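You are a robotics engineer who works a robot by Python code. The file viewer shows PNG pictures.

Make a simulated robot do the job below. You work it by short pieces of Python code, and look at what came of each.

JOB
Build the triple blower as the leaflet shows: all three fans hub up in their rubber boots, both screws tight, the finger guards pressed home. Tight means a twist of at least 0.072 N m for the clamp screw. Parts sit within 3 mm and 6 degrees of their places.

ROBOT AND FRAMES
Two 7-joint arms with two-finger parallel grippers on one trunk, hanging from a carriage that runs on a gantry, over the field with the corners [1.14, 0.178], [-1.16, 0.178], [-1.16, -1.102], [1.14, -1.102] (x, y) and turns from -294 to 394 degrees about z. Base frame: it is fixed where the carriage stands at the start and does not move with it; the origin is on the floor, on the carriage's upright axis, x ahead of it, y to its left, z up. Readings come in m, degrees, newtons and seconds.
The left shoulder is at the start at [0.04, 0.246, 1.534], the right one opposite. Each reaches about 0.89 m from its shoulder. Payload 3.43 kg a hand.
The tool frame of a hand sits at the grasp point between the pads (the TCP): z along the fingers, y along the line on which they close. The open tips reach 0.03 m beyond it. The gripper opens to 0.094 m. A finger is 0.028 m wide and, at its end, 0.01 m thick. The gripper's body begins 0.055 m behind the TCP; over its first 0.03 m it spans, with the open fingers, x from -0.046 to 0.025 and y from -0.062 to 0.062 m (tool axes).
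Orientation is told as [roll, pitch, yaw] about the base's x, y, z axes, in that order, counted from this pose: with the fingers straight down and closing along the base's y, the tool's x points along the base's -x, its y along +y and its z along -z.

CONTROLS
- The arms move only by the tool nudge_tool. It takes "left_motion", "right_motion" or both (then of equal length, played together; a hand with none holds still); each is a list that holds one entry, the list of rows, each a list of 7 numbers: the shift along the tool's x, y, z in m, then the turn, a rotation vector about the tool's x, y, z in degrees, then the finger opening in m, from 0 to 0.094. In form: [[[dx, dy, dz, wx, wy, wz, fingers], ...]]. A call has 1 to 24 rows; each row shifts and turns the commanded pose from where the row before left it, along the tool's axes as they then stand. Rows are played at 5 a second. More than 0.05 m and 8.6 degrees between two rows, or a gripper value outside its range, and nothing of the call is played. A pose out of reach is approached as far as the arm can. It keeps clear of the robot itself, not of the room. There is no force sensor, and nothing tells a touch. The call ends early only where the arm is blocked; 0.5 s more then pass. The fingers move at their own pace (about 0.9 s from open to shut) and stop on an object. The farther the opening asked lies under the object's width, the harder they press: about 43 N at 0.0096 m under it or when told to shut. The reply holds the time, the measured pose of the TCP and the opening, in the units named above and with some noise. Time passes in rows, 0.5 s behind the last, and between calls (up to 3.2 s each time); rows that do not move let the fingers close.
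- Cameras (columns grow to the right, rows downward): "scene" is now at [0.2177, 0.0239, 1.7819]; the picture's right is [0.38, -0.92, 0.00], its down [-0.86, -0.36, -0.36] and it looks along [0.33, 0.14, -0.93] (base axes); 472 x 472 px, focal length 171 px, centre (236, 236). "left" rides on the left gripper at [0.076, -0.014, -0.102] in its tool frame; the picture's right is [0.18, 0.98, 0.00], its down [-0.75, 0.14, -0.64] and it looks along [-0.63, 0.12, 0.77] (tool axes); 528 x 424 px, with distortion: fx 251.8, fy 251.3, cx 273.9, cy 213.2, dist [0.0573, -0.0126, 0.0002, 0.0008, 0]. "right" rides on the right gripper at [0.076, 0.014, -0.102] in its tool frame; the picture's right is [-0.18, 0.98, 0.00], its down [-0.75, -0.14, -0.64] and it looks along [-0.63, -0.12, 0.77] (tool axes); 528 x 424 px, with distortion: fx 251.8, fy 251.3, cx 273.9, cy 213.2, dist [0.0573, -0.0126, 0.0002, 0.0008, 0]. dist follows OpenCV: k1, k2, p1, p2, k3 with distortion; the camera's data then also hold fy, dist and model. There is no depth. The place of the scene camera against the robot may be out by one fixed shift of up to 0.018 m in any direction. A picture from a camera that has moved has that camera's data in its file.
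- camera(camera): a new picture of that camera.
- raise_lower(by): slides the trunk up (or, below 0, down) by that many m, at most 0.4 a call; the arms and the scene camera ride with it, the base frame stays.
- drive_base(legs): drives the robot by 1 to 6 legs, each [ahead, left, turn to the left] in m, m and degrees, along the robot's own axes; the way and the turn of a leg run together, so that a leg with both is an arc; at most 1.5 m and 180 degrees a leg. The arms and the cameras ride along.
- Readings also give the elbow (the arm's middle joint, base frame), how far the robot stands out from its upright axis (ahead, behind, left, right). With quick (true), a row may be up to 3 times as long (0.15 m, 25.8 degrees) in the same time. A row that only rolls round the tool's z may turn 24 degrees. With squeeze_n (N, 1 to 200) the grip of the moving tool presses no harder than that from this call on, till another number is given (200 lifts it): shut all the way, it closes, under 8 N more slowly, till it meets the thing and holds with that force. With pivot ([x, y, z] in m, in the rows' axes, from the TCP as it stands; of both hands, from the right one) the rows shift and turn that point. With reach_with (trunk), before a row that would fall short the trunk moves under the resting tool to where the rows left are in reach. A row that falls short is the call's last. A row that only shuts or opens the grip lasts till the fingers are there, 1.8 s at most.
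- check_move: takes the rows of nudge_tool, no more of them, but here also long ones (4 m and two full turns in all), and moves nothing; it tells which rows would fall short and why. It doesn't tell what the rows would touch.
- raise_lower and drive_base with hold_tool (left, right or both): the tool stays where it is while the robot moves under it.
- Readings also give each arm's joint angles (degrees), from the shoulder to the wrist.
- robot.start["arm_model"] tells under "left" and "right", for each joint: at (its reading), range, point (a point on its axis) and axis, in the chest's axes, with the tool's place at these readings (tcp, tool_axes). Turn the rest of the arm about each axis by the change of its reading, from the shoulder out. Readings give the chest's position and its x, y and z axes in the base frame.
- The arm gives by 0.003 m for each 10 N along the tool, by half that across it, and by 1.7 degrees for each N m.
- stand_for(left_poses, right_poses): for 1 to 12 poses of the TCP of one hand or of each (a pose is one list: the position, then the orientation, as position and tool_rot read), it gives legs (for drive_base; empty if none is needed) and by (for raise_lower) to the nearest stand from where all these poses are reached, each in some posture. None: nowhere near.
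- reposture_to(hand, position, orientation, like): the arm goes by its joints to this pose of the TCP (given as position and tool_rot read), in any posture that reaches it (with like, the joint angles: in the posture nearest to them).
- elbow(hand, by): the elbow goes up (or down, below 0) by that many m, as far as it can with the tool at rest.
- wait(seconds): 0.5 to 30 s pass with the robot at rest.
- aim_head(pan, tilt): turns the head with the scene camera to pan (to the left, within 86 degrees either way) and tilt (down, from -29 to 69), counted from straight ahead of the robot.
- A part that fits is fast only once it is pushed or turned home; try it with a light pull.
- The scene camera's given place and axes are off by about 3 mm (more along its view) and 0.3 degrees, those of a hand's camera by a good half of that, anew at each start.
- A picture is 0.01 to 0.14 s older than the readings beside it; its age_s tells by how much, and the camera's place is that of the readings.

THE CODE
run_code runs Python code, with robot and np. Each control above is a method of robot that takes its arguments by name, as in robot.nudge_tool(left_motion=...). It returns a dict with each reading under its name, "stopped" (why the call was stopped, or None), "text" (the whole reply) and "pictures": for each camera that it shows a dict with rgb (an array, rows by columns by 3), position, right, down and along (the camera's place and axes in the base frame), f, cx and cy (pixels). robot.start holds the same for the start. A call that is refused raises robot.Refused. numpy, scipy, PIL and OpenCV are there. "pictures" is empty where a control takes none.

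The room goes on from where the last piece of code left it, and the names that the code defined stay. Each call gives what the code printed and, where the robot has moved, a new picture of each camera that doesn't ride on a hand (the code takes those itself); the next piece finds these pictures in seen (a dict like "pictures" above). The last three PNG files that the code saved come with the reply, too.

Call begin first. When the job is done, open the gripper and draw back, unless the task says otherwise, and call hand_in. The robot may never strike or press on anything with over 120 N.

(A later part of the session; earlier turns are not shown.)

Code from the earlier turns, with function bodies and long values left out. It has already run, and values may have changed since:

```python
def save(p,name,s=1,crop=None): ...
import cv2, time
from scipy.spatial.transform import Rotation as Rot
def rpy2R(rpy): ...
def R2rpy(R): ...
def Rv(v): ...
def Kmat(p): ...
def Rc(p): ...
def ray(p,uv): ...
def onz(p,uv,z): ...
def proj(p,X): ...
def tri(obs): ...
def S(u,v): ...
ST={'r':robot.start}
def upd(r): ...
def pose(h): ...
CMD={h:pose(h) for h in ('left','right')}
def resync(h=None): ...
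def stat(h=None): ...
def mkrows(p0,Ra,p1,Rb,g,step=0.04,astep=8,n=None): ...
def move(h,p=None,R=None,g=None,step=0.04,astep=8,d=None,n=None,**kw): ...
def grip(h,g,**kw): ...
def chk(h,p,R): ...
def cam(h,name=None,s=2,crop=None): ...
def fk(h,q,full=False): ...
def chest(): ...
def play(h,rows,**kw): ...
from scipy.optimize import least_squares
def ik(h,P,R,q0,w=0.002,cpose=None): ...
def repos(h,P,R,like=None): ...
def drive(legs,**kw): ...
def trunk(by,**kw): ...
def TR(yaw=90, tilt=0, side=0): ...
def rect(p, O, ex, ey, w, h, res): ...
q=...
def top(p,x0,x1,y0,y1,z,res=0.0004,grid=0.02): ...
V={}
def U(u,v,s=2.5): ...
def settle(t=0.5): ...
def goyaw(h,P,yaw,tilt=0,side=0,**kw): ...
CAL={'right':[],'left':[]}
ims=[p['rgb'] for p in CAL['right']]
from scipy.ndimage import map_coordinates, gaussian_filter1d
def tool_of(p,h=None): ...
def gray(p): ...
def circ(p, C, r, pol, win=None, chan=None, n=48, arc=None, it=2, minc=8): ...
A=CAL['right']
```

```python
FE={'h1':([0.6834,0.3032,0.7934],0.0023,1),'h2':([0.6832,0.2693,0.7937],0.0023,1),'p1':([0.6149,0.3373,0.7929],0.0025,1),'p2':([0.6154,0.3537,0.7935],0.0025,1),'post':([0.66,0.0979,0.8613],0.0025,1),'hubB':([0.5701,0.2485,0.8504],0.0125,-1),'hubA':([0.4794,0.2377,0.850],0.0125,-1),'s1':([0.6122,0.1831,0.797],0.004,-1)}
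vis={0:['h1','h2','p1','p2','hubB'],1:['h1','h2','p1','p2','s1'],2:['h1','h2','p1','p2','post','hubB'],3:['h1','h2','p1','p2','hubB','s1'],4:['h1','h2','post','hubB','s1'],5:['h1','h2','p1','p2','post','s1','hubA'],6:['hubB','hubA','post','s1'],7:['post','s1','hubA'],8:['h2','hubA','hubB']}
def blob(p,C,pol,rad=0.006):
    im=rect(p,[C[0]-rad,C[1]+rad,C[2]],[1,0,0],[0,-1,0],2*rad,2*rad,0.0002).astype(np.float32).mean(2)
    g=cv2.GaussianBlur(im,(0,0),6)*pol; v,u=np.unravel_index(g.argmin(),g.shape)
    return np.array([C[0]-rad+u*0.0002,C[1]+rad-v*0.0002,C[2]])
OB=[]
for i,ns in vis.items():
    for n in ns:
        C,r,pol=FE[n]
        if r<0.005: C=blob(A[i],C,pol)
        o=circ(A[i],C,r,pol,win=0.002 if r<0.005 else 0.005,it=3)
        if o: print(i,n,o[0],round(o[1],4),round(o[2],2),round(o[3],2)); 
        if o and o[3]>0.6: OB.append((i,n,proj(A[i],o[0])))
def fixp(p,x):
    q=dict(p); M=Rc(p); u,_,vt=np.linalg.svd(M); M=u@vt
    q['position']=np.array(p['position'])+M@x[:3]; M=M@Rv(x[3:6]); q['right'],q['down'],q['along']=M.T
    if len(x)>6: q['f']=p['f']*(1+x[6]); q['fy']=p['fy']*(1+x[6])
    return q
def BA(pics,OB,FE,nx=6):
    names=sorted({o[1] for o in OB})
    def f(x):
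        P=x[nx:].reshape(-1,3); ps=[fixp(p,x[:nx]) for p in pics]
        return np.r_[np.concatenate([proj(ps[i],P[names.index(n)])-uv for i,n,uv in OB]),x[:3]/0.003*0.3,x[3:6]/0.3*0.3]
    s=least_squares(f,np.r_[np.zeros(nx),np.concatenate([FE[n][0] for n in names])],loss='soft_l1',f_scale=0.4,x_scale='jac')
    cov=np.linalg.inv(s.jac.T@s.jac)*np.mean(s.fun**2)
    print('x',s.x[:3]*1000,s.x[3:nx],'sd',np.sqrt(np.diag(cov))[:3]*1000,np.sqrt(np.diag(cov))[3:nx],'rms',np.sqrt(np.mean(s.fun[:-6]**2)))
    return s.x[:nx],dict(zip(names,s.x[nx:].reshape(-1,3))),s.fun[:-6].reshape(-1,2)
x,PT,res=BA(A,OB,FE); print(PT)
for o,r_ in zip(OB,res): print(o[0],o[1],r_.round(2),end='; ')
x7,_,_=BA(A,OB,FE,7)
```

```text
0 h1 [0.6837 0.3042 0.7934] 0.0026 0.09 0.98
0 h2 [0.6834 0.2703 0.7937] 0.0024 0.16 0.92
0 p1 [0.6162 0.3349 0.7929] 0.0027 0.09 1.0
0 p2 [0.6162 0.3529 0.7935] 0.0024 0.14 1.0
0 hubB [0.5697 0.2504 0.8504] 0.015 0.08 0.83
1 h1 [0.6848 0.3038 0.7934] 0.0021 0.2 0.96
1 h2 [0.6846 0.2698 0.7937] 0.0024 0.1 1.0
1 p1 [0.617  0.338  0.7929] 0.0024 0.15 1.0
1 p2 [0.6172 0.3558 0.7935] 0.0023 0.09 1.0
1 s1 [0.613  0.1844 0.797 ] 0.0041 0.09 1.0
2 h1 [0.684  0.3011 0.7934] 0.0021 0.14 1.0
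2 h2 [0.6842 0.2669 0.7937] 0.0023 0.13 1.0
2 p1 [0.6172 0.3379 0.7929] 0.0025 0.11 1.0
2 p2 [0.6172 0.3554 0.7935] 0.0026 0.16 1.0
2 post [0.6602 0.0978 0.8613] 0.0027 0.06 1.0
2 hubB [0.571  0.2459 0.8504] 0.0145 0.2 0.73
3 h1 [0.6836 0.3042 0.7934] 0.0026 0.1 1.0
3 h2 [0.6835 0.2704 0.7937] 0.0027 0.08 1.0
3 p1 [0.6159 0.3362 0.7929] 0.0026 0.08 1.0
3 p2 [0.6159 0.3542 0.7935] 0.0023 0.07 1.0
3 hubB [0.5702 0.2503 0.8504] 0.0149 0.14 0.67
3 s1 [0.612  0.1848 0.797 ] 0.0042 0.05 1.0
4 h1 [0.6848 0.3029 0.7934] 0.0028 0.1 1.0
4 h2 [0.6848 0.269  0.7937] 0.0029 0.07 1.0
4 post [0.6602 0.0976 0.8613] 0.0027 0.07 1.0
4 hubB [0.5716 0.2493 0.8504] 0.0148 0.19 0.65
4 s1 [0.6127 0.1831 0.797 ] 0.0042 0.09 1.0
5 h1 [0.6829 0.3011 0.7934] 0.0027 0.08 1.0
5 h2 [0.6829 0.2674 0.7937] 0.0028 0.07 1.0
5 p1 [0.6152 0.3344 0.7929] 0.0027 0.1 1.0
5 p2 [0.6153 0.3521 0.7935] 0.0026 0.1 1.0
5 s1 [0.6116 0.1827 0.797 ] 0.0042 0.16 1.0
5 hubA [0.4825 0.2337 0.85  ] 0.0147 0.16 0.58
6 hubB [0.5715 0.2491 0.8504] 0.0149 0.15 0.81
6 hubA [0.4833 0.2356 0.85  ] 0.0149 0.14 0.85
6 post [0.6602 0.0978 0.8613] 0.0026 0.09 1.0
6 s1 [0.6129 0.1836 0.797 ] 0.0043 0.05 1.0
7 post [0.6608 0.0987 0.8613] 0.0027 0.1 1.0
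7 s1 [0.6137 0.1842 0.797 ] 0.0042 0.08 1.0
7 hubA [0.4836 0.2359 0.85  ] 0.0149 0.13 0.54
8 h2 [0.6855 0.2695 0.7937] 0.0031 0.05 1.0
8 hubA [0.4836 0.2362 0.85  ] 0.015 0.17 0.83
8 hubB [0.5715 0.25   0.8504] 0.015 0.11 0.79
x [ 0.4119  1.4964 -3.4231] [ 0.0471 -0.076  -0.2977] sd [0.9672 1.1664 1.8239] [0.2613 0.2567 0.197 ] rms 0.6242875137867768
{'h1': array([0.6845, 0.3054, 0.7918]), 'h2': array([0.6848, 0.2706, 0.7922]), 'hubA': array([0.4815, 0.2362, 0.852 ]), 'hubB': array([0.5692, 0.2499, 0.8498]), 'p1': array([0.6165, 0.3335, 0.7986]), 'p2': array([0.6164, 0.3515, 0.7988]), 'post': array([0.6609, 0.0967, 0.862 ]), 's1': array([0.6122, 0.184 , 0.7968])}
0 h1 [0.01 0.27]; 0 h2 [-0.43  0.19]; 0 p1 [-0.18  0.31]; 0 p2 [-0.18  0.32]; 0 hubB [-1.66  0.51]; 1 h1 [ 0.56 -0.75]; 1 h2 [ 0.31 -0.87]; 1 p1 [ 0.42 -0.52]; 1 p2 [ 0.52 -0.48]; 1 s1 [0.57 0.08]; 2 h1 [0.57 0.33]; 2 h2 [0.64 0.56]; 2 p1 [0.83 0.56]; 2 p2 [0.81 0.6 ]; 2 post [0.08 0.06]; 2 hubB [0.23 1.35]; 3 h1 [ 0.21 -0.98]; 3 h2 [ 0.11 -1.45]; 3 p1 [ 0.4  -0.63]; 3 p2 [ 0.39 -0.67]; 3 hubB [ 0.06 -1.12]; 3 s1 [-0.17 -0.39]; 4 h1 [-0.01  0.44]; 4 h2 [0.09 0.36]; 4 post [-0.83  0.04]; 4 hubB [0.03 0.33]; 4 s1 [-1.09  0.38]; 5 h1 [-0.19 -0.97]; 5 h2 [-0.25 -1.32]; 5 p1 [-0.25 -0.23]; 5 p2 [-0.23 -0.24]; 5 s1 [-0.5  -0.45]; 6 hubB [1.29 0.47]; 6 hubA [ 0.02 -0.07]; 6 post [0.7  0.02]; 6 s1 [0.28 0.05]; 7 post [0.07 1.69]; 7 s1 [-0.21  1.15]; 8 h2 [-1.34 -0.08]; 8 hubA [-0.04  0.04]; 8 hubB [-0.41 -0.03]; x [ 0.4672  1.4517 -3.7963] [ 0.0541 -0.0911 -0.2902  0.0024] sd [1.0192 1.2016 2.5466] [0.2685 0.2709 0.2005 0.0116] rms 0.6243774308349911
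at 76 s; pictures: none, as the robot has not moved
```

```python
for n in FE: FE[n]=(PT[n],FE[n][1],FE[n][2])
FE['hubA']=(PT['hubA'],0.015,-1);FE['hubB']=(PT['hubB'],0.015,-1)
XC={'right':x.copy(),'left':np.zeros(6)}
goyaw('right',[0.65,0.25,0.92],135,-5); settle()
def obsf(p,names):
    out={}
    for n in names:
        C,r,pol=FE[n]
        if r<0.005: C=blob(p,C,pol,0.005)
        o=circ(p,C,r,pol,win=0.002 if r<0.005 else 0.004,it=3)
        if o and o[3]>0.6: out[n]=o[0]
    return out
for d in ([0,0,0],[0,0,0],[.01,0,0],[-.01,0,0],[-.01,0,0],[.01,0,0],[0,.01,0],[0,-.01,0],[0,-.01,0],[0,.01,0],[0,0,.01],[0,0,-.01],[0,0,-.01],[0,0,.01],[.001,0,0],[.001,0,0],[-.001,0,0],[-.001,0,0]):
    move('right',d=d); settle(); p=fixp(cam('right'),XC['right']); o=obsf(p,['h1','h2','p1','s1'])
    print(d,'err',((pose('right')[0]-CMD['right'][0])*1000).round(1),ST['r']['right_tool_rot'],{n:((o[n]-FE[n][0])[:2]*1000).round(2).tolist() for n in o})
```

```text
[0, 0, 0] err [-0.8  1.1 -1.7] [0.1, 5.3, 135.2] {'h1': [0.52, 0.19], 'h2': [0.35, 0.31], 'p1': [0.41, 0.07], 's1': [0.08, -1.39]}
[0, 0, 0] err [-0.8  1.1 -1.7] [0.1, 5.3, 135.2] {'h1': [0.45, 0.22], 'h2': [0.26, 0.35], 'p1': [0.31, 0.08], 's1': [0.03, -1.38]}
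[0.01, 0, 0] err [-1.4  1.3 -1.6] [0.1, 5.3, 135.2] {'h1': [-1.11, -0.12], 'h2': [-1.24, 0.25], 'p1': [-0.95, -0.32], 's1': [-1.19, -1.03]}
[-0.01, 0, 0] err [ 1.2  1.5 -2.8] [0.1, 5.3, 135.2] {'h1': [-0.51, 0.87], 'h2': [-0.76, 1.07], 'p1': [-0.7, 0.93], 's1': [-1.14, -0.69]}
[-0.01, 0, 0] err [ 1.8  0.5 -1.2] [0.1, 5.3, 135.2] {'h1': [0.71, 1.97], 'h2': [0.52, 1.94], 'p1': [0.44, 1.79], 's1': [0.34, 0.22]}
[0.01, 0, 0] err [-0.1  0.4 -0.6] [0.1, 5.3, 135.2] {'h1': [-0.31, 1.08], 'h2': [-0.51, 1.26], 'p1': [-0.43, 1.05], 's1': [-0.76, -0.31]}
[0, 0.01, 0] err [-0.8  1.2 -1.3] [0.1, 5.3, 135.2] {'h1': [-0.47, -1.35], 'h2': [-0.64, -1.0], 'p1': [-0.12, -1.39], 's1': [-0.74, -2.31]}
[0, -0.01, 0] err [ 0.9  0.6 -1.4] [0.1, 5.3, 135.2] {'h1': [0.25, -1.67], 'h2': [0.03, -1.51], 'p1': [0.1, -1.73], 's1': [-0.28, -3.26]}
[0, -0.01, 0] err [-0.4  0.6  0. ] [0.1, 5.3, 135.2] {'h1': [-0.02, -0.5], 'h2': [-0.13, -0.41], 'p1': [0.24, -0.76], 's1': [-0.43, -1.58]}
[0, 0.01, 0] err [ 0.3  1.6 -0.7] [0.1, 5.3, 135.2] {'h1': [-0.46, 0.61], 'h2': [-0.79, 0.7], 'p1': [-0.61, 0.71], 's1': [-1.12, -0.82]}
[0, 0, 0.01] err [-0.5  1.5 -1.2] [0.1, 5.3, 135.2] {'h1': [-0.79, -0.19], 'h2': [-1.01, -0.07], 'p1': [-0.66, -0.54], 's1': [-1.24, -1.65]}
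[0, 0, -0.01] err [-1.4  0.1  0.3] [0.1, 5.3, 135.2] {'h1': [0.72, -0.15], 'h2': [0.55, 0.02], 'p1': [0.67, -0.19], 's1': [0.14, -1.46]}
[0, 0, -0.01] err [-1.   1.9  0.5] [0.1, 5.3, 135.2] {'h1': [-0.43, -0.29], 'h2': [-0.65, -0.07], 'p1': [-0.31, -0.45], 's1': [-0.85, -1.48]}
[0, 0, 0.01] err [ 0.4  1.7 -1.3] [0.1, 5.3, 135.2] {'h1': [-0.87, -0.7], 'h2': [-1.02, -0.3], 'p1': [-0.65, -0.87], 's1': [-0.93, -1.68]}
[0.001, 0, 0] err [-0.3  1.8 -1.5] [0.1, 5.3, 135.2] {'h1': [-0.31, 0.98], 'h2': [-0.51, 1.29], 'p1': [-0.13, 0.85], 's1': [-0.47, -0.13]}
[0.001, 0, 0] err [-1.4  1.8 -1.5] [0.1, 5.3, 135.2] {'h1': [-0.18, 1.0], 'h2': [-0.45, 1.21], 'p1': [-0.11, 0.86], 's1': [-0.43, -0.15]}
[-0.001, 0, 0] err [-0.4  1.8 -1.5] [0.1, 5.3, 135.2] {'h1': [-0.26, 0.99], 'h2': [-0.43, 1.22], 'p1': [-0.06, 0.82], 's1': [-0.42, -0.16]}
[-0.001, 0, 0] err [ 0.8  0.8 -1.3] [0.1, 5.3, 135.2] {'h1': [-0.18, -0.21], 'h2': [-0.42, 0.09], 'p1': [-0.07, -0.46], 's1': [-0.55, -1.48]}
at 99 s; pictures: scene
```

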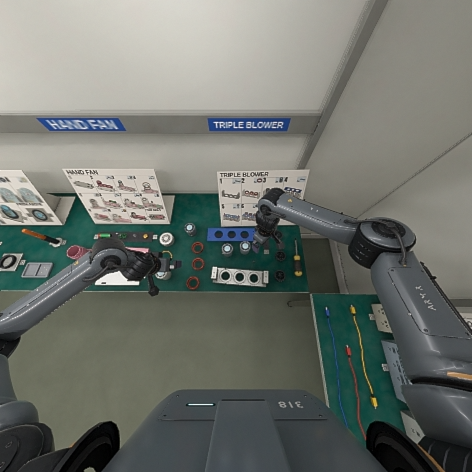

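```python
p0=fixp(cam('right'),XC['right']); names=['h1','h2','p1','p2','s1','hubB']
o0=obsf(p0,names); c0=CMD['right'][0].copy(); m0=pose('right')[0]
def truemove(p):
    o=obsf(p,names); uv={n:proj(p,o[n]) for n in o if n in o0}
    def f(t):
        q=dict(p0); q['position']=p0['position']+t/1000
        return np.concatenate([proj(q,o0[n])-uv[n] for n in uv])
    s=least_squares(f,np.zeros(3)); return s.x,np.sqrt(np.mean(s.fun**2))
def test(ds):
    for d in ds:
        move('right',d=np.array(d)/1000); settle(); raw=cam('right'); p=fixp(raw,XC['right']); t,e=truemove(p)
        print('cmd',((CMD['right'][0]-c0)*1000).round(1),'true',t.round(2),round(e,2),'tcp',((pose('right')[0]-m0)*1000).round(1),'cam',((p['position']-p0['position'])*1000).round(1),'rot',Rot.from_matrix(Rc(p)@Rc(p0).T).as_rotvec(degrees=True).round(2), ST['r']['chest position'])
test([[1,0,0]]*5+[[-1,0,0]]*5+[[0,1,0]]*4+[[0,-1,0]]*4+[[0,0,1]]*4+[[0,0,-1]]*4)
```

```text
cmd [1. 0. 0.] true [ 1.66  0.05 -0.12] 0.06 tcp [1.1 0.8 0.2] cam [ 2.   1.3 -0.4] rot [ 0.06  0.1  -0.  ] [0.5377, -0.2482, 1.4058]
cmd [2. 0. 0.] true [2.78 0.03 0.02] 0.06 tcp [ 1.   1.4 -1.4] cam [2.8 0.1 0.8] rot [ 0.01  0.09 -0.06] [0.5378, -0.2482, 1.4058]
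cmd [3. 0. 0.] true [3.87 0.04 0.08] 0.07 tcp [2.7 0.6 0.8] cam [ 3.  -0.   0.1] rot [ 0.06  0.12 -0.02] [0.5378, -0.2482, 1.4058]
cmd [4. 0. 0.] true [ 4.85 -0.95  0.08] 0.03 tcp [ 3.3 -0.4  0.1] cam [ 6.   0.5 -1.1] rot [0.09 0.11 0.01] [0.5377, -0.2482, 1.4058]
cmd [5. 0. 0.] true [5.87 0.18 0.06] 0.06 tcp [ 4.7  1.5 -0.4] cam [6.1 0.6 0.1] rot [0.01 0.16 0.04] [0.5378, -0.2482, 1.4058]
cmd [4. 0. 0.] true [4.84 0.19 0.  ] 0.05 tcp [3.8 0.7 0.3] cam [5.6 0.6 0.1] rot [0.13 0.12 0.07] [0.5377, -0.2482, 1.4058]
cmd [3. 0. 0.] true [ 3.74 -0.94 -0.02] 0.05 tcp [ 2.8 -0.4 -0.3] cam [ 4.6 -0.7  1.2] rot [ 0.06  0.09 -0.  ] [0.5377, -0.2482, 1.4058]
cmd [2. 0. 0.] true [ 2.64  0.15 -0.11] 0.04 tcp [1.  0.4 0.4] cam [3.3 0.8 0.1] rot [0.04 0.14 0.01] [0.5377, -0.2482, 1.4058]
cmd [1. 0. 0.] true [ 1.59  0.14 -0.17] 0.05 tcp [0.  1.1 1.1] cam [ 2.1  0.8 -0. ] rot [ 0.14  0.01 -0.  ] [0.5377, -0.2482, 1.4058]
cmd [0. 0. 0.] true [ 0.54  0.16 -0.17] 0.07 tcp [-0.6  0.6 -0.7] cam [ 0.1 -0.2 -0.3] rot [ 0.1   0.13 -0.  ] [0.5377, -0.2482, 1.4058]
cmd [0. 1. 0.] true [ 0.5   1.14 -0.11] 0.05 tcp [-1.2  2.2  0.1] cam [ 0.2  0.9 -0.3] rot [-0.01  0.16 -0.12] [0.5377, -0.2482, 1.4058]
cmd [0. 2. 0.] true [ 0.32  2.1  -0.09] 0.05 tcp [-1.9  1.9 -0.1] cam [ 1.3  2.8 -0.5] rot [0.02 0.11 0.12] [0.5377, -0.2482, 1.4058]
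cmd [0. 3. 0.] true [0.41 2.18 0.  ] 0.06 tcp [-1.8  2.  -0.1] cam [ 1.4  2.8 -0.4] rot [0.04 0.1  0.1 ] [0.5377, -0.2482, 1.4058]
cmd [0. 4. 0.] true [0.33 3.28 0.85] 0.05 tcp [-0.5  3.8  1. ] cam [ 1.3  3.  -0. ] rot [0.21 0.16 0.05] [0.5377, -0.2482, 1.4058]
cmd [0. 3. 0.] true [0.3  3.21 0.8 ] 0.04 tcp [-0.5  3.8  1. ] cam [ 1.3  3.  -0.1] rot [0.21 0.16 0.05] [0.5377, -0.2482, 1.4058]
cmd [0. 2. 0.] true [0.44 2.18 0.97] 0.05 tcp [-0.1  3.6  0.7] cam [-0.4  3.   0.9] rot [-0.03  0.08 -0.09] [0.5377, -0.2482, 1.4058]
cmd [0. 1. 0.] true [0.52 1.13 0.99] 0.04 tcp [-0.4  1.5  0.8] cam [-0.4  1.4  1.5] rot [ 0.01  0.12 -0.12] [0.5378, -0.2482, 1.4058]
cmd [ 0. -0.  0.] true [0.56 0.19 0.8 ] 0.05 tcp [-0.1  0.8  1.2] cam [0.9 0.8 0.6] rot [0.09 0.16 0.05] [0.5378, -0.2482, 1.4058]
cmd [ 0. -0.  1.] true [0.46 0.22 0.78] 0.03 tcp [-0.2  0.8  1.2] cam [0.9 0.9 0.7] rot [0.09 0.17 0.06] [0.5377, -0.2482, 1.4058]
cmd [ 0. -0.  2.] true [ 0.9  -0.61  2.51] 0.08 tcp [-0.9  0.6  3.2] cam [ 0.9 -0.1  2.2] rot [0.07 0.16 0.  ] [0.5377, -0.2482, 1.4058]
cmd [ 0. -0.  3.] true [ 0.91 -0.6   3.45] 0.09 tcp [-0.9  0.6  3.4] cam [ 1.1 -0.7  3.4] rot [-0.07  0.12  0.02] [0.5377, -0.2482, 1.4058]
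cmd [ 0. -0.  4.] true [ 1.09 -1.53  4.55] 0.07 tcp [-0.7 -1.6  3.9] cam [ 1.6 -1.6  4.1] rot [0.08 0.09 0.04] [0.5378, -0.2482, 1.4058]
cmd [ 0. -0.  3.] true [ 1.02 -1.57  3.52] 0.04 tcp [-0.4 -0.9  3.5] cam [ 1.8 -1.7  3.2] rot [ 0.06  0.11 -0.06] [0.5377, -0.2482, 1.4058]
cmd [ 0. -0.  2.] true [ 0.95 -1.57  2.34] 0.05 tcp [ 0.1 -1.9  1.7] cam [ 2.  -0.6  2.8] rot [ 0.    0.19 -0.  ] [0.5377, -0.2482, 1.4058]
cmd [ 0. -0.  1.] true [ 0.93 -1.53  1.33] 0.04 tcp [-1.5 -1.1  0.8] cam [ 1.7 -1.3  1.9] rot [-0.03  0.02 -0.07] [0.5377, -0.2482, 1.4058]
cmd [ 0. -0.  0.] true [ 0.85 -0.56  0.24] 0.06 tcp [-0.1  0.1  1.1] cam [ 0.9 -0.7 -0.8] rot [0.   0.1  0.01] [0.5377, -0.2482, 1.4058]
at 123 s; pictures: scene
```

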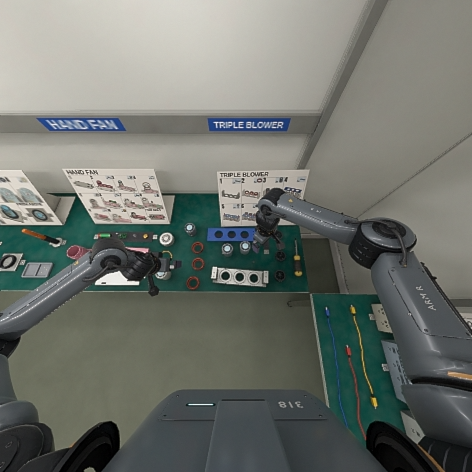

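```python
def orth(M):
    u,_,vt=np.linalg.svd(M); return u@vt
def cam(h,name=None,s=2,crop=None):
    r=robot.camera(camera=h); upd(r); p=dict(r['pictures'][h]); p['h']=h
    if h!='scene':
        p['tcp']=pose(h); p['cmd']=(CMD[h][0].copy(),CMD[h][1].copy()); p['w']=ST['r'][h+'_grip_width']
    if name: save(p,name,s,crop)
    return p
D={'right':[],'left':[]}
def shot(h,P,yaw,tilt=0,side=0):
    goyaw(h,P,yaw,tilt,side); settle(); p=cam(h); D[h].append(p); return p
for a in [([0.66,0.27,0.92],90,-10,0),([0.62,0.22,0.93],90,0,15),([0.62,0.22,0.93],90,0,-15),([0.60,0.16,0.94],95,20,0),([0.66,0.20,0.92],110,-20,0),([0.70,0.22,0.90],135,0,0),([0.62,0.20,0.92],135,10,10),([0.66,0.27,0.92],160,-15,0),([0.66,0.16,0.92],180,0,0),([0.62,0.25,0.92],180,15,-10),([0.56,0.15,0.93],180,-10,10),([0.64,0.25,0.92],210,-10,0),([0.64,0.18,0.92],225,10,0),([0.62,0.20,0.93],270,-15,0),([0.66,0.24,0.92],270,-20,10),([0.56,0.12,0.94],270,-5,-10),([0.64,0.12,0.93],270,10,0),([0.62,0.2,0.93],315,-10,0),([0.60,0.2,0.93],350,-10,0),([0.62,0.13,0.93],350,0,0),([0.62,0.2,0.95],270,0,0),([0.66,0.2,0.95],180,0,0)]:
    shot('right',*a)
stat('right')
goyaw('right',[0.85,0.10,1.0],120); stat('right')
```

```text
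right [0.6594, 0.2008, 0.9488] [0.2, 0.0, -180.0] w 0.0939 q [72.8, 27.3, -100.1, 91.5, -72.4, -15.5, 63.6] err mm [-0.6  0.8 -1.2]
right [0.8489, 0.1009, 0.9977] [0.2, -0.2, 120.0] w 0.0939 q [73.7, 65.9, -98.8, 120.6, -72.3, -17.5, 112.9] err mm [-1.1  0.9 -2.3]
at 168 s; pictures: scene
```

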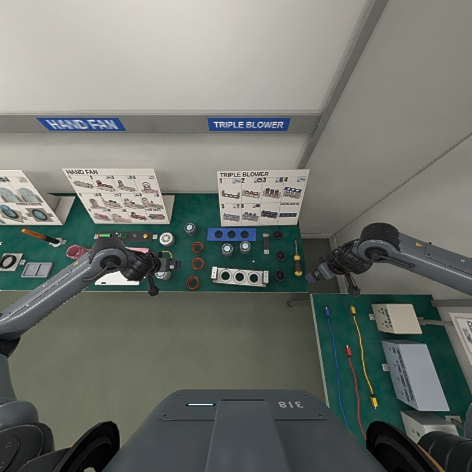

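```python
for a in [([0.36,0.25,0.95],90,-10,0),([0.42,0.30,0.93],90,-10,0),([0.45,0.20,0.93],90,0,15),([0.45,0.16,0.93],90,0,-15),([0.45,0.12,0.94],85,15,0),([0.52,0.16,0.95],70,-15,0),([0.42,0.22,0.92],45,0,0),([0.48,0.20,0.92],45,10,-10),([0.42,0.28,0.93],20,-15,0),([0.42,0.14,0.93],0,0,0),([0.48,0.25,0.92],0,10,10),([0.56,0.20,0.94],0,-10,-10),([0.44,0.25,0.93],-30,-10,0),([0.44,0.18,0.92],-45,10,0),([0.46,0.20,0.94],-90,-15,0),([0.42,0.24,0.93],-90,-20,-10),([0.50,0.12,0.94],-90,-5,10),([0.42,0.12,0.93],-90,10,0),([0.44,0.2,0.93],-135,-10,0),([0.44,0.25,0.93],-170,-10,0),([0.42,0.15,0.93],-170,0,0),([0.44,0.2,0.95],-90,0,0),([0.40,0.2,0.95],0,0,0)]:
    shot('left',*a)
stat('left')
ims=[D['left'][i]['rgb'][:270] for i in (0,1,4,5,6,9,14,16,17)]
save(np.vstack([np.hstack(ims[i:i+3]) for i in (0,3,6)]),'a.png',1.2)
```

```text
left [0.3991, 0.2, 0.9491] [0.0, 0.0, 0.2] w 0.0942 q [72.7, 28.5, -99.5, 91.9, -72.6, -15.8, 62.0] err mm [-0.9 -0.  -0.9]
at 212 s; pictures: scene, a.png
```

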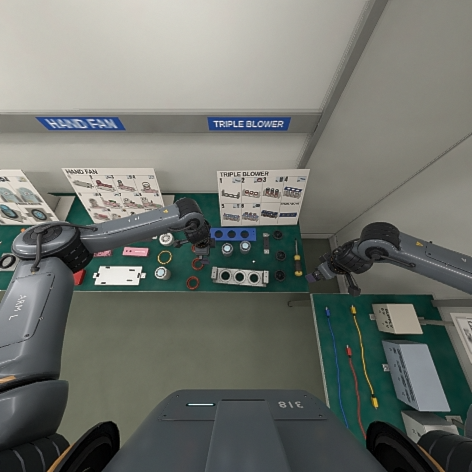

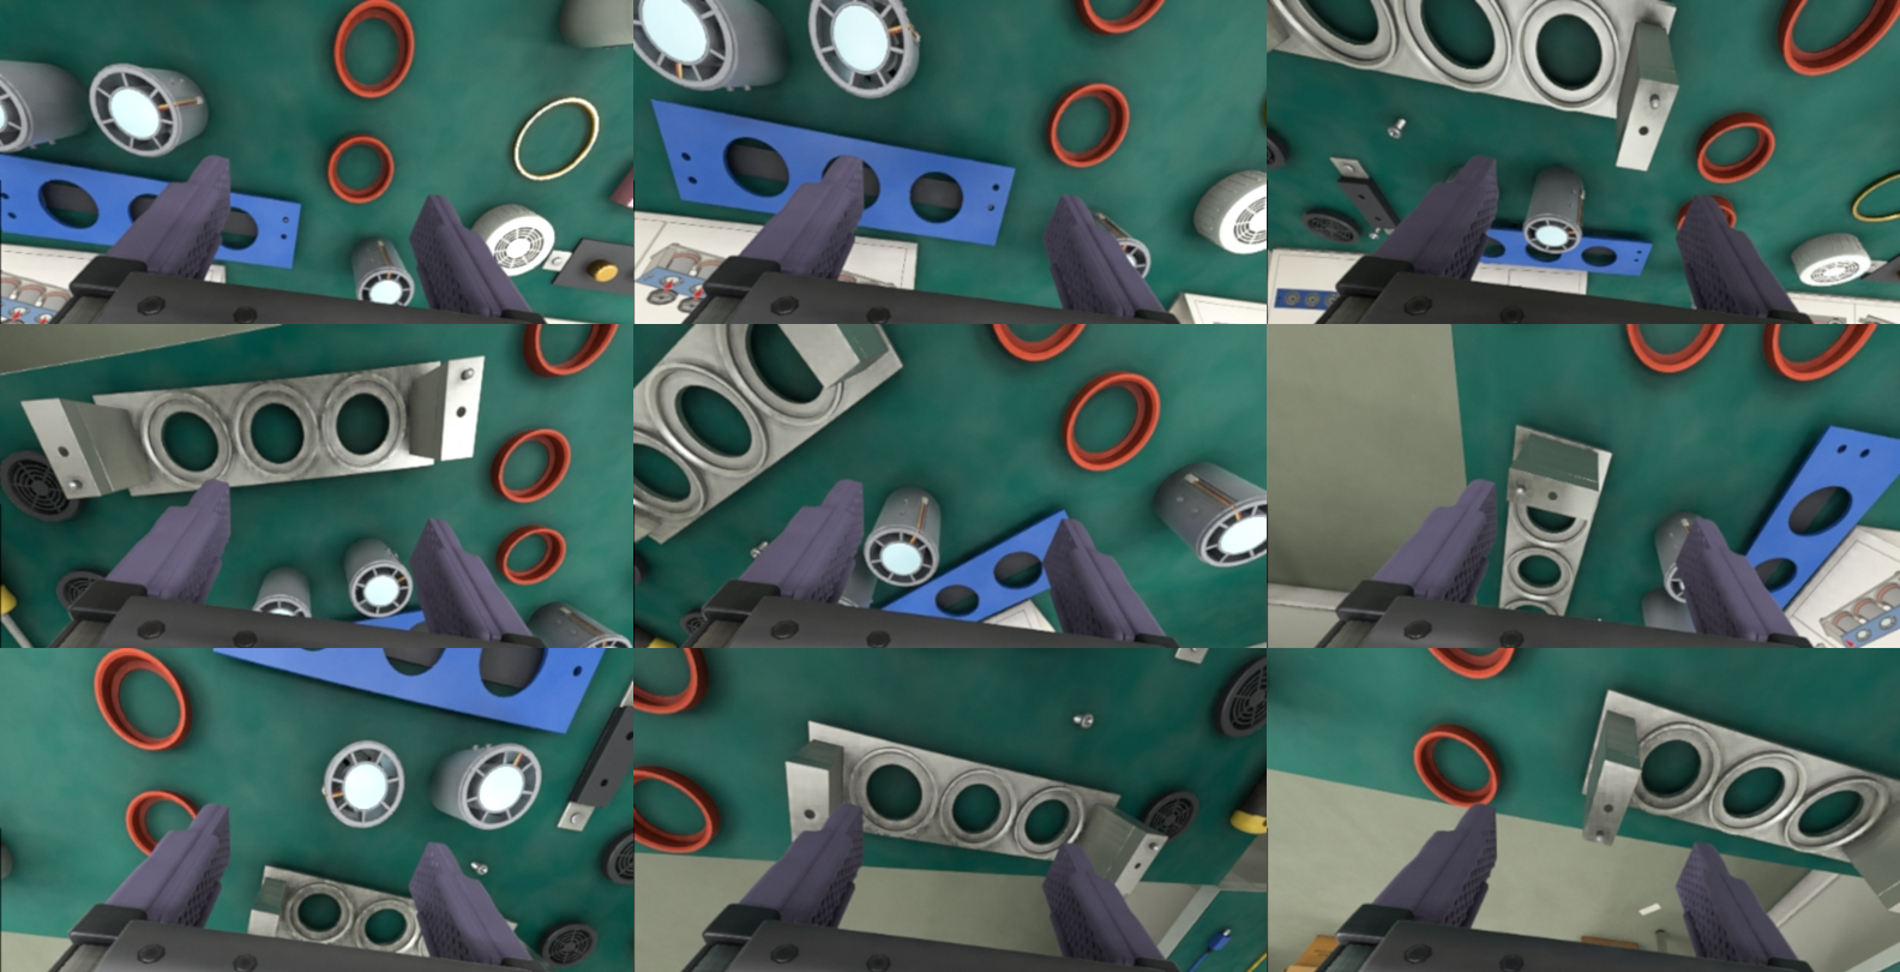

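```python
L=D['left']
def M(i,u,v): 
    k=[0,1,4,5,6,9,14,16,17].index(i); return (L[i],((u+.5)/1.2-.5-528*(k%3),(v+.5)/1.2-.5-270*(k//3)))
ini={'p3':tri([M(0,286,220),M(1,996,187),M(9,1842,449)]),'p4':tri([M(0,284,236),M(1,992,208),M(9,1865,452)]),
'postL':tri([M(4,1643,131),M(5,461,411),M(9,1552,496),M(16,809,814),M(17,1607,808)]),'hubC':tri([M(0,385,289),M(6,1246,534)]),
'pinL':tri([M(4,1654,103),M(5,468,373),M(9,1520,490),M(17,1602,837)]),'pinR':tri([M(5,74,485),M(16,1155,847)])}
for k,v in ini.items(): print(k,v)
for k in ('p3','p4','postL'): FE[k]=(ini[k][0],0.0026,1)
FE['hubC']=(ini['hubC'][0],0.015,-1)
for k in ('h1','h2','p1','p2','post'): FE[k]=(FE[k][0],0.0026,1)
FE['s1']=(FE['s1'][0],0.0042,-1)
GM={}
polyR=np.array([(0,424),(0,380),(60,345),(70,300),(80,262),(105,255),(150,195),(178,160),(202,165),(210,205),(195,240),(375,228),(352,165),(355,128),(385,135),(410,158),(470,218),(500,222),(500,310),(528,340),(528,424)])
polyL=np.array([(0,424),(0,380),(35,300),(35,265),(58,215),(90,205),(135,150),(160,145),(170,126),(196,128),(198,185),(180,235),(348,252),(338,200),(355,158),(380,162),(420,215),(450,255),(470,285),(490,335),(528,390),(528,424)])
for h,pl_ in (('right',polyR),('left',polyL)):
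    m=np.zeros((424,528),np.uint8); cv2.fillPoly(m,[pl_.astype(np.int32)],1); GM[h]=cv2.dilate(m,np.ones((7,7),np.uint8))
def visible(p,C,h):
    c=(C-p['position'])@Rc(p)
    if c[2]<0.03 or np.hypot(*c[:2])/c[2]>1.4: return False
    u,v=proj(p,C)
    return 8<u<520 and 8<v<416 and not GM[h][int(v),int(u)]
def autoobs(p,h,names=None,rad=0.004):
    out={}
    for n in (names or FE):
        C,r,pol=FE[n]
        if not visible(p,C,h): continue
        v=C-p['position']; 
        if -v[2]/np.linalg.norm(v)<0.55: continue
        C1=blob(p,C,pol,rad) if r<0.005 else C
        o=circ(p,C1,r,pol,win=0.0018 if r<0.005 else 0.004,it=3)
        if o and o[3]>(0.85 if r<0.005 else 0.6) and abs(o[1]-r)<0.0006 and np.linalg.norm(o[0]-C)<rad and o[2]<0.2: out[n]=proj(p,o[0])
    return out
NOM={}
for h in D:
    t=[p['tcp'][1].T@(p['position']-p['tcp'][0]) for p in D[h]]
    Rm=Rot.from_matrix([p['tcp'][1].T@orth(Rc(p)) for p in D[h]]); m=Rm.mean()
    NOM[h]=(np.mean(t,0),m.as_matrix()); print(h,NOM[h][0],np.std(t,0),(m.inv()*Rm).as_rotvec(degrees=True).std(0)); print(m.as_matrix().T)
    for key in ('tcp',):
        print('tcp-cmd',np.mean([p['tcp'][0]-p['cmd'][0] for p in D[h]],0),np.std([p['tcp'][0]-p['cmd'][0] for p in D[h]],0))
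pics=[(h,p) for h in D for p in D[h]]
OBS=[autoobs(fixp(p,XC[h]),h,rad=0.005) for h,p in pics]
print([len(o) for o in OBS]); print({n:sum(n in o for o in OBS) for n in FE})
```

```text
p3 (array([0.383 , 0.315 , 0.7947]), [array([ 0.4, -0.5]), array([-0.9, -0.4]), array([ 1.6, -0.3])])
p4 (array([0.3824, 0.3335, 0.7936]), [array([0.9, 0.1]), array([-1.3, -1.1]), array([ 1.7, -0.1])])
postL (array([0.4253, 0.1156, 0.8596]), [array([ 2.1, -1.4]), array([0.8, 0.6]), array([ 2.7, -1.6]), array([0.3, 1.6]), array([3.7, 1.5])])
hubC (array([0.2851, 0.3454, 0.8463]), [array([ 1., -0.]), array([-1.9,  0.8])])
pinL (array([0.4244, 0.0974, 0.864 ]), [array([ 1.7, -2. ]), array([0.3, 0.4]), array([2.4, 0. ]), array([1.2, 1.6])])
pinR (array([0.6664, 0.1159, 0.8604]), [array([ 0.2, -0.3]), array([ 0.3, -0.1])])
right [ 0.0759  0.0143 -0.1025] [0.001  0.0008 0.0008] [0.0789 0.0737 0.0902]
[[-0.1841  0.9829  0.0002]
 [-0.7538 -0.1411 -0.6418]
 [-0.6308 -0.1183  0.7668]]
tcp-cmd [ 0.0005 -0.     -0.0012] [0.001  0.0012 0.0009]
left [ 0.0764 -0.0144 -0.1029] [0.0011 0.001  0.0007] [0.0522 0.0629 0.0594]
[[ 0.1836  0.983   0.0004]
 [-0.7538  0.1411 -0.6418]
 [-0.6309  0.1176  0.7669]]
tcp-cmd [-0.0012  0.0012 -0.0013] [0.001  0.0012 0.0012]
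[5, 4, 4, 6, 2, 2, 3, 4, 5, 3, 2, 6, 2, 4, 6, 3, 1, 2, 2, 4, 3, 7, 3, 4, 2, 2, 3, 4, 0, 3, 4, 3, 4, 1, 2, 0, 2, 1, 3, 1, 3, 0, 3, 1, 2]
{'h1': 13, 'h2': 18, 'p1': 14, 'p2': 14, 'post': 8, 'hubB': 9, 'hubA': 6, 's1': 14, 'p3': 12, 'p4': 10, 'postL': 11, 'hubC': 2}
at 212 s; pictures: none, as the robot has not moved
```

```python
from scipy.sparse import lil_matrix
def toolmeas(p,h):
    # tool pose from the camera reading and the TCP reading, averaged
    t,Rn=NOM[h]; Ra=orth(Rc(p))@Rn.T
    Rm=Rot.from_matrix([Ra,p['tcp'][1]]).mean([0.6,0.4]).as_matrix()
    return 0.5*(p['position']-Rm@t+p['tcp'][0]),Rm
def withpose(p,P,R,HEh):
    q=dict(p); q['position']=P+R@HEh[0]; q['right'],q['down'],q['along']=(R@HEh[1]).T; q['tool']=(P,R); return q
def bigBA(pics,OBS):
    names=sorted({n for o in OBS for n in o}); TM=[toolmeas(p,h) for h,p in pics]; N=len(pics)
    hs=['right','left']
    def unpack(x):
        HE={h:(NOM[h][0]+x[6*k:6*k+3]/1000,NOM[h][1]@Rv(x[6*k+3:6*k+6])) for k,h in enumerate(hs)}
        P={n:FE[n][0]+x[12+3*k:15+3*k]/1000 for k,n in enumerate(names)}
        dp=x[12+3*len(names):].reshape(N,6)
        return HE,P,dp
    def f(x):
        HE,P,dp=unpack(x); r=[x[:12]/np.array([2,2,2,.2,.2,.2]*2)]
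        for (h,p),o,(t,R),d in zip(pics,OBS,TM,dp):
            r.append(d/np.array([.45]*3+[.05]*3))
            if o:
                q=withpose(p,t+d[:3]/1000,Rv(d[3:])@R,HE[h])
                r.append(((proj(q,[P[n] for n in o]).reshape(-1,2)-np.array(list(o.values())))/0.12).ravel())
        return np.concatenate(r)
    s=least_squares(f,np.zeros(12+3*len(names)+6*N),loss='soft_l1',f_scale=2.0,max_nfev=25)
    sd=np.sqrt(np.diag(np.linalg.inv(s.jac.T@s.jac)))
    HE,P,dp=unpack(s.x); print('HE',s.x[:12],'\nsd',sd[:12],'\nchi rms',np.sqrt(np.mean(s.fun**2)),'dp sd',dp.std(0))
    for k,n in enumerate(names): print(n,P[n],sd[12+3*k:15+3*k].round(2))
    return HE,P,[withpose(p,t+d[:3]/1000,Rv(d[3:])@R,HE[h]) for (h,p),(t,R),d in zip(pics,TM,dp)]
t0=time.time()
HE,PT,PC=bigBA(pics,OBS)
for n in PT: FE[n]=(PT[n],FE[n][1],FE[n][2])
OBS=[autoobs(q,q['h'],rad=0.003) for q in PC]; print([len(o) for o in OBS])
HE,PT,PC=bigBA(pics,OBS)
for n in PT: FE[n]=(PT[n],FE[n][1],FE[n][2])
print(time.time()-t0)
```

```text
HE [-0.3506  0.019   0.3304  0.1577 -0.1    -0.1946 -0.4127  0.2631 -0.9503 -0.0514  0.2801  0.0014] 
sd [0.2181 0.208  0.4229 0.0456 0.0453 0.0437 0.2477 0.2159 0.4422 0.0494 0.0415 0.0415] 
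chi rms 0.5993738272584112 dp sd [0.5315 0.3681 0.3022 0.0152 0.0184 0.027 ]
h1 [0.6845 0.3047 0.7917] [0.17 0.17 0.44]
h2 [0.6846 0.2708 0.7917] [0.16 0.15 0.44]
hubA [0.4811 0.2367 0.8478] [0.17 0.15 0.45]
hubB [0.5697 0.2508 0.8473] [0.13 0.12 0.43]
hubC [0.283  0.3496 0.8483] [0.51 0.53 0.89]
p1 [0.6176 0.3326 0.7978] [0.16 0.17 0.43]
p2 [0.6176 0.3507 0.7978] [0.17 0.19 0.43]
p3 [0.3819 0.3149 0.797 ] [0.18 0.22 0.53]
p4 [0.3819 0.333  0.7969] [0.19 0.25 0.54]
post [0.6605 0.0993 0.8622] [0.16 0.17 0.43]
postL [0.4253 0.1166 0.8618] [0.15 0.15 0.43]
s1 [0.6132 0.1844 0.7975] [0.11 0.11 0.43]
[5, 5, 4, 5, 3, 2, 2, 4, 5, 3, 2, 6, 1, 3, 5, 3, 1, 4, 2, 3, 4, 6, 2, 4, 3, 3, 4, 4, 0, 6, 4, 3, 4, 1, 2, 1, 2, 1, 3, 1, 4, 0, 3, 2, 3]
HE [-0.141   0.18    0.0381  0.1213 -0.1594 -0.1384 -0.6259  0.5558 -1.5701  0.0064  0.2204  0.0324] 
sd [0.1967 0.1929 0.4131 0.04   0.0389 0.0368 0.2078 0.1934 0.4204 0.041  0.0384 0.0369] 
chi rms 0.5802768846379563 dp sd [0.5096 0.3773 0.2979 0.0186 0.0134 0.0221]
h1 [0.6848 0.3047 0.7919] [0.16 0.17 0.43]
h2 [0.6848 0.2708 0.7919] [0.15 0.15 0.42]
hubA [0.481  0.2369 0.8478] [0.12 0.11 0.41]
hubB [0.5699 0.2508 0.8477] [0.12 0.11 0.41]
hubC [0.2826 0.3503 0.8475] [0.47 0.48 0.81]
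p1 [0.6179 0.3327 0.7981] [0.15 0.17 0.41]
p2 [0.6179 0.3508 0.798 ] [0.16 0.18 0.42]
p3 [0.3819 0.3149 0.7979] [0.18 0.19 0.45]
p4 [0.3819 0.3329 0.7979] [0.18 0.21 0.45]
post [0.6605 0.0992 0.8623] [0.16 0.17 0.42]
postL [0.4252 0.1168 0.8624] [0.15 0.14 0.41]
s1 [0.6132 0.1844 0.7974] [0.12 0.12 0.45]
81.83200573921204
at 212 s; pictures: none, as the robot has not moved
```

```python
STATIC=set(FE)
def loc(p,names=None,verbose=False):
    h=p['h']; t,R=toolmeas(p,h); q=withpose(p,t,R,HE[h])
    o=autoobs(q,h,names=[n for n in (names or FE) if n in STATIC],rad=0.003)
    if o:
        X=[FE[n][0] for n in o]; uv=np.array(list(o.values()))
        def f(d):
            qq=withpose(p,t+d[:3]/1000,Rv(d[3:])@R,HE[h])
            return np.r_[d/np.array([.5]*3+[.05]*3),((proj(qq,X).reshape(-1,2)-uv)/0.15).ravel()]
        s=least_squares(f,np.zeros(6),loss='soft_l1',f_scale=2); d=s.x
        q=withpose(p,t+d[:3]/1000,Rv(d[3:])@R,HE[h])
        if verbose: print('loc',list(o),d.round(2))
    q['feat']=list(o)
    return q
def look(h,name=None,s=2,wait=0.5,learn=True,verbose=False):
    if wait: settle(wait)
    q=loc(cam(h),verbose=verbose)
    if learn:
        P,R=q['tool']; a=0.6 if len(q['feat'])>1 else 0.35
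        if np.linalg.norm(P-CMD[h][0])<0.005:
            CMD[h]=(CMD[h][0]+a*(P-CMD[h][0]),Rv(0.4*Rot.from_matrix(R@CMD[h][1].T).as_rotvec(degrees=True))@CMD[h][1])
        else: print('LARGE pose error',(P-CMD[h][0])*1000)
    if name: save(np.rot90(q['rgb'][:280],2),name,s)
    return q
W={}
goyaw('left',[0.34,0.12,0.93],60,0); look('left')
goyaw('left',[0.32,0.10,0.84],90,40); W['boot']=look('left','a.png',3); stat('left')
goyaw('left',[0.34,0.08,0.92],90,40)
goyaw('left',[0.54,0.06,0.90],90,40)
goyaw('left',[0.54,0.06,0.84],90,50); W['base']=look('left','b.png',3); stat('left')
```

```text
left [0.3207, 0.0982, 0.8397] [-0.3, -39.7, 90.2] w 0.0942 q [47.9, 46.9, -126.0, 107.7, 35.7, -57.6, 83.5] err mm [ 0.5 -1.5 -0.3]
left [0.5404, 0.0598, 0.8397] [0.0, -50.2, 90.0] w 0.0942 q [46.9, 0.9, -144.8, 87.0, 69.8, -86.9, 74.8] err mm [ 0.6 -0.3 -0.1]
at 221 s; pictures: scene, a.png, b.png
```

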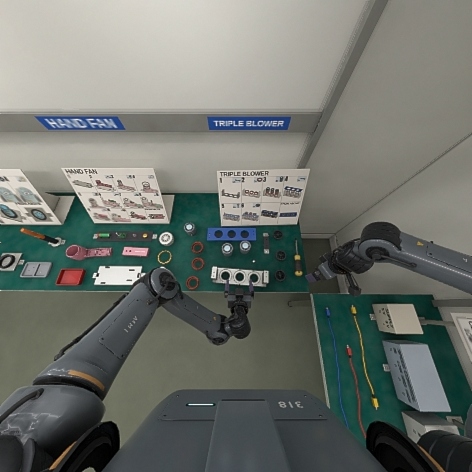

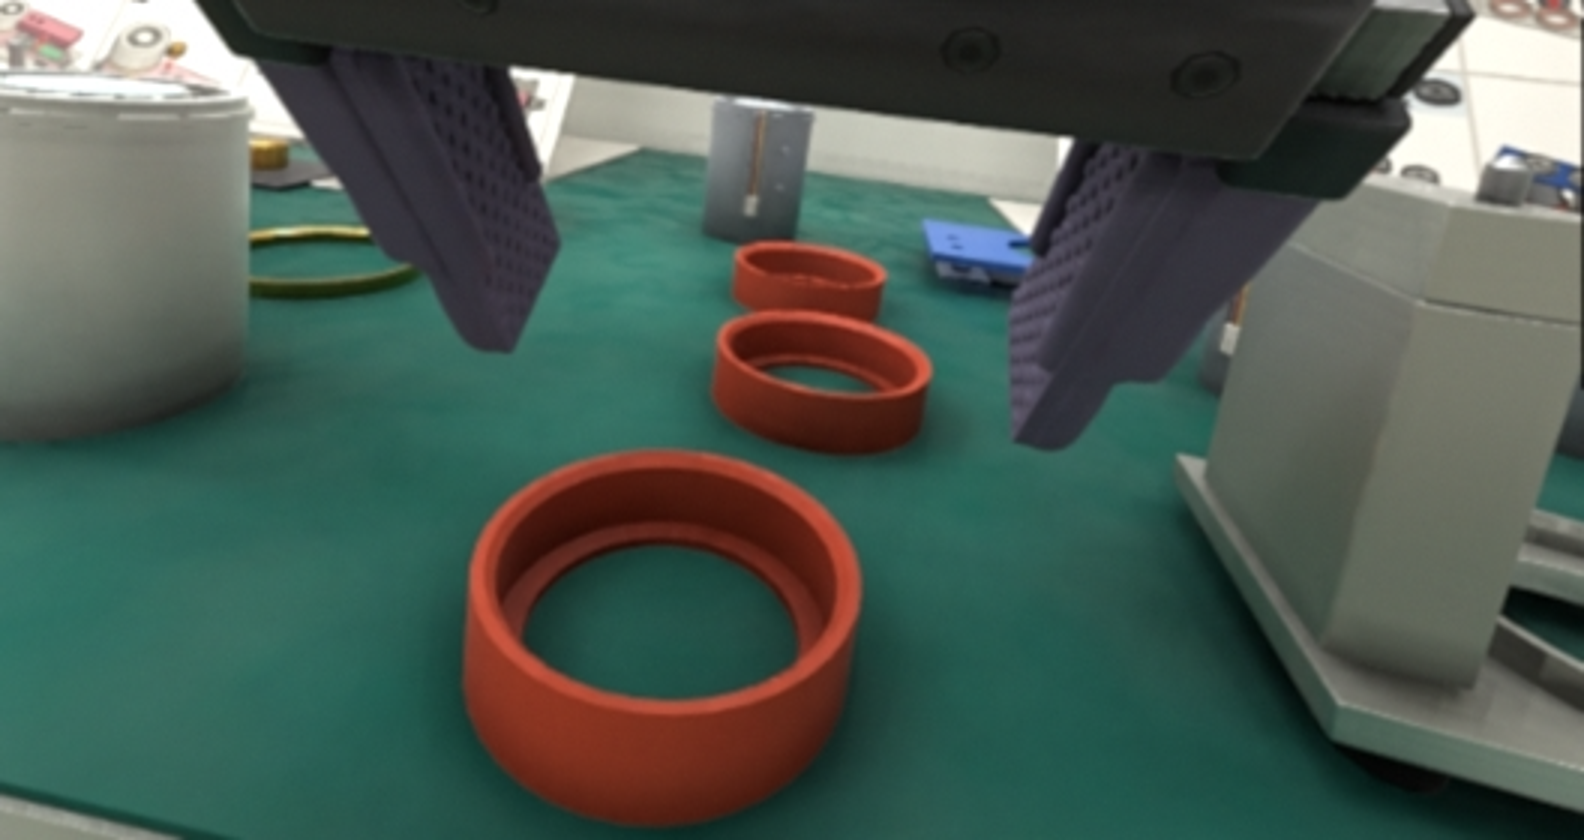

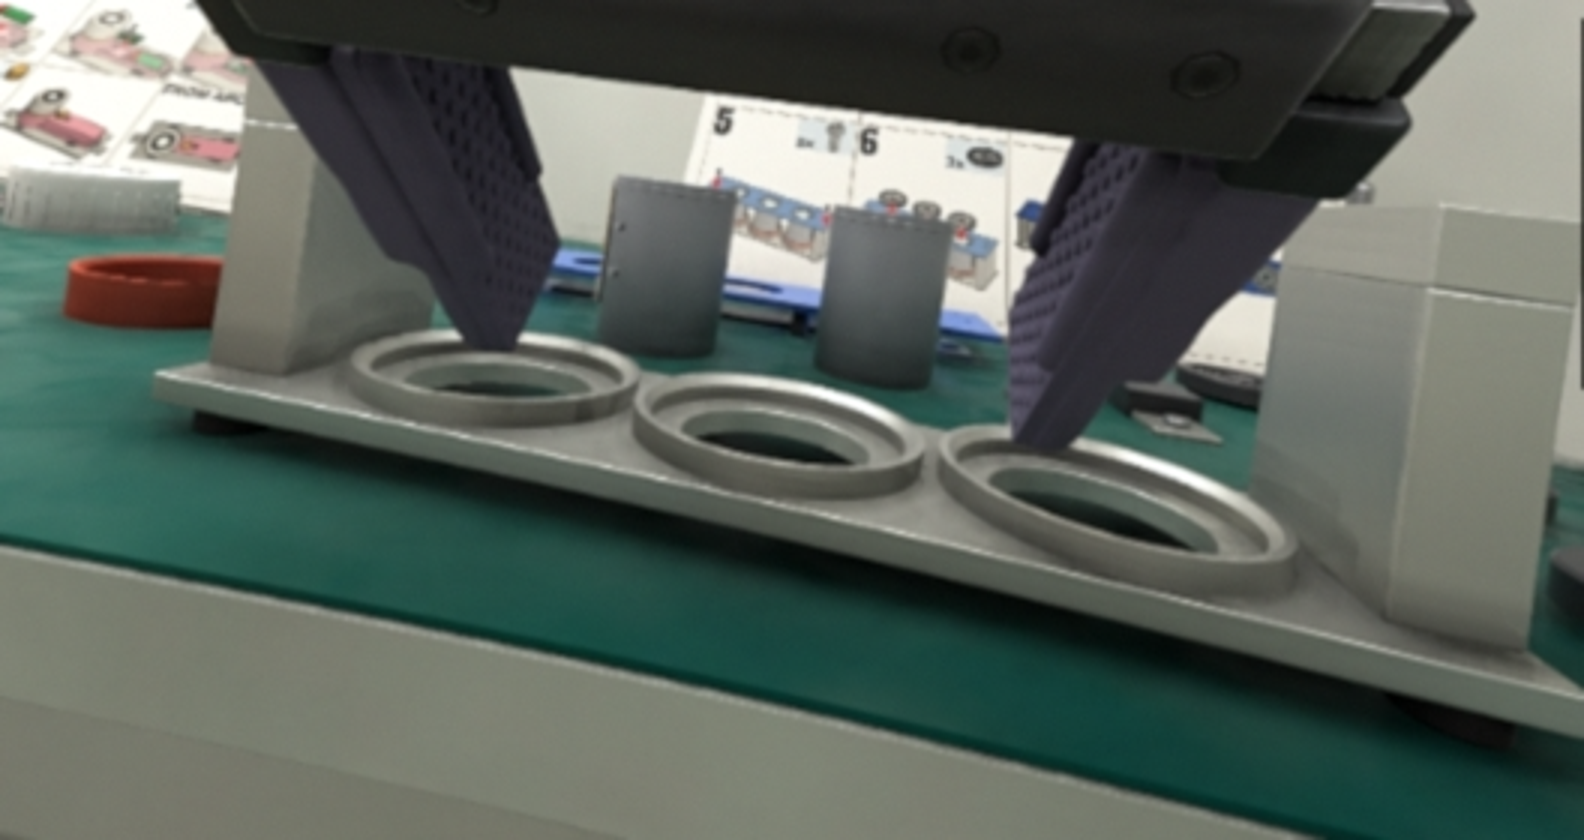

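```python
goyaw('left',[0.45,0.06,0.93],90,30); goyaw('left',[0.36,0.12,0.95],70,0)
def edges(p,C,r,pol,win,chan=None,n=60,side=None,minc=10,mask=True,half=70):
    G=gray(p) if chan is None else chan(p['rgb'].astype(float))
    if side is None: th=np.linspace(0,2*np.pi,n,endpoint=False)
    else:
        v=p['position']-C; a=np.arctan2(v[1],v[0])+(0 if side=='near' else np.pi); th=a+np.radians(np.linspace(-half,half,n))
    Dd=np.c_[np.cos(th),np.sin(th),0*th]; rr=np.linspace(r-win,r+win,41)
    X=C+Dd[:,None,:]*rr[None,:,None]; c=(X-p['position'])@Rc(p)
    uv=proj(p,X.reshape(-1,3)).reshape(n,41,2)
    ok=(uv[...,0].min(1)>3)&(uv[...,0].max(1)<523)&(uv[...,1].min(1)>1)&(uv[...,1].max(1)<420)&(c[:,20,2]>0.02)&(np.hypot(c[:,20,0],c[:,20,1])<1.4*c[:,20,2])
    if not ok.any(): return np.zeros((0,2))
    if mask: ok&=GM[p['h']][np.clip(uv[:,20,1],0,423).astype(int),np.clip(uv[:,20,0],0,527).astype(int)]==0
    I=map_coordinates(G,[uv[...,1],uv[...,0]],order=3,mode='nearest')
    g=gaussian_filter1d(I,1.2,axis=1,order=1,mode='nearest'); g=g*pol if pol else np.abs(g)
    j=g[:,2:-2].argmax(1)+2; ar=np.arange(n); a,b,c=g[ar,j-1],g[ar,j],g[ar,j+1]; off=np.clip((a-c)/(2*(a-2*b+c)-1e-9),-1,1)
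    ok&=(I.max(1)-I.min(1)>minc)&(j>2)&(j<38)&(b>0)
    if not ok.any(): return np.zeros((0,2))
    return proj(p,(C+Dd*(rr[j]+off*(rr[1]-rr[0]))[:,None])[ok]).reshape(-1,2)
def mvc(ps,C,r,pol,win=0.003,fixz=False,fixr=False,it=3,**kw):
    C=np.array(C,float)
    for k in range(it):
        O=[];Vv=[]
        for p in ps:
            e=edges(p,C,r,pol,win,**kw)
            if len(e)>5: Vv.append(ray(p,e)); O.append(np.tile(p['position'],(len(e),1)))
        O=np.vstack(O);Vv=np.vstack(Vv)
        def f(x):
            z=C[2] if fixz else x[2]; rr=r if fixr else x[3]
            Q=O+Vv*((z-O[:,2])/Vv[:,2])[:,None]; return (np.linalg.norm(Q[:,:2]-x[:2],axis=1)-rr)*1000
        s=least_squares(f,np.r_[C,r],loss='cauchy',f_scale=0.3,x_scale=0.001)
        C=np.r_[s.x[:2],C[2] if fixz else s.x[2]]; r=r if fixr else s.x[3]; win=max(0.0013,win*0.55)
    return C,round(r,5),round(float(np.median(np.abs(s.fun))),2),len(s.fun)
red=lambda a:a[...,0]-a[...,1]
PL=[q for q in PC if q['h']=='left']+[W['boot']]
BO={}
for n,c in dict(b1=[0.322,0.075],b2=[0.338,0.172],b3=[0.328,0.26]).items():
    o=mvc(PL,c+[0.798],0.026,-1,win=0.006,chan=red,side='far',half=85,minc=40,it=4); print(n,'top',o); BO[n]=o[0]
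    o2=mvc(PL,np.r_[o[0][:2],0.782],0.026,-1,win=0.003,chan=red,side='near',half=80,minc=30); print(n,'bot',o2)
    print('flange',mvc(PL,np.r_[o[0][:2],0.782],0.019,1,win=0.003,chan=red,side='far',half=60,minc=30))
    print('inner top',mvc(PL,np.r_[o[0]],0.023,1,win=0.002,chan=red,side='near',half=50,minc=30))
BC=(FE['post'][0]+FE['postL'][0])/2; BX=(FE['post'][0]-FE['postL'][0]); BX[2]=0; BX/=np.linalg.norm(BX); BY=np.cross([0,0,1],BX); BYAW=np.degrees(np.arctan2(BX[1],BX[0])); print(BC,BYAW)
for k in (-1,0,1):
    c=BC+BX*k*0.066; c[2]=0.793
    print('seat hole',k,c,mvc(PC,c,0.019,1,win=0.004,side='near',half=70,minc=50,it=4))
q=PL[5]; save(top(q,0.39,0.70,0.05,0.17,0.795,0.0002,0.01),'a.png')
```

```text
NOTE left hand out of reach, approached as far as the arm can row 5 (row 5: the arm would meet the robot's body; short by 0.023 m and 7.0 degrees)
STOPPED None
Traceback (most recent call last):
  File "code28", line 2, in <module>
    goyaw('left',[0.45,0.06,0.93],90,30); goyaw('left',[0.36,0.12,0.95],70,0)
                                          ~~~~~^^^^^^^^^^^^^^^^^^^^^^^^^^^^^^
  File "code18", line 4, in goyaw
    return move(h,P,TR(yaw,tilt,side),**kw)
  File "code3", line 42, in move
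    return play(h,mkrows(p0,Ra,p1,R,GR[h] if g is None else g,step,astep,n),**kw)
  File "code5", line 27, in play
    print('STOPPED',r['stopped']); resync(h); raise RuntimeError('move fell short: '+r['text'])
                                              ^^^^^^^^^^^^^^^^^^^^^^^^^^^^^^^^^^^^^^^^^^^^^^^^^
RuntimeError: move fell short: t: 224.5
left_position: [0.3767, 0.1083, 0.945]
left_tool_rot: [1.0, -6.0, 73.9]
left_grip_width: 0.0942
left_joint angles: [-8.3, 11.8, -26.4, 118.6, 24.5, -101.0, -12.1]
left_elbow: [0.2351, -0.2333, 1.0644]
left hand out of reach, approached as far as the arm can: row 5 (row 5: the arm would meet the robot's body; short by 0.023 m and 7.0 degrees)
right_position: [0.8495, 0.1028, 0.9981]
right_tool_rot: [0.3, 0.0, 120.2]
right_grip_width: 0.0939
right_joint angles: [75.6, 65.8, -100.4, 121.1, -72.3, -16.8, 113.4]
right_elbow: [1.0781, -0.0435, 1.3532]
left joints allow a turn about the tool's z of: [0.0, -210.0]
trunk travel left (down, up): [-0.553, 0.228]
robot x, y, heading: [0.5342, -0.2492, 90.5]
stands out: [0.429, 0.094, 0.371, 0.616]
chest position: [0.537, -0.2495, 1.4012]
chest axes: [[-0.008, 1.0, 0.0002], [-1.0, -0.008, 0.0001], [0.0001, -0.0002, 1.0]]
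head pan, tilt: [0.0, 68.0]
at 225 s; pictures: scene
```

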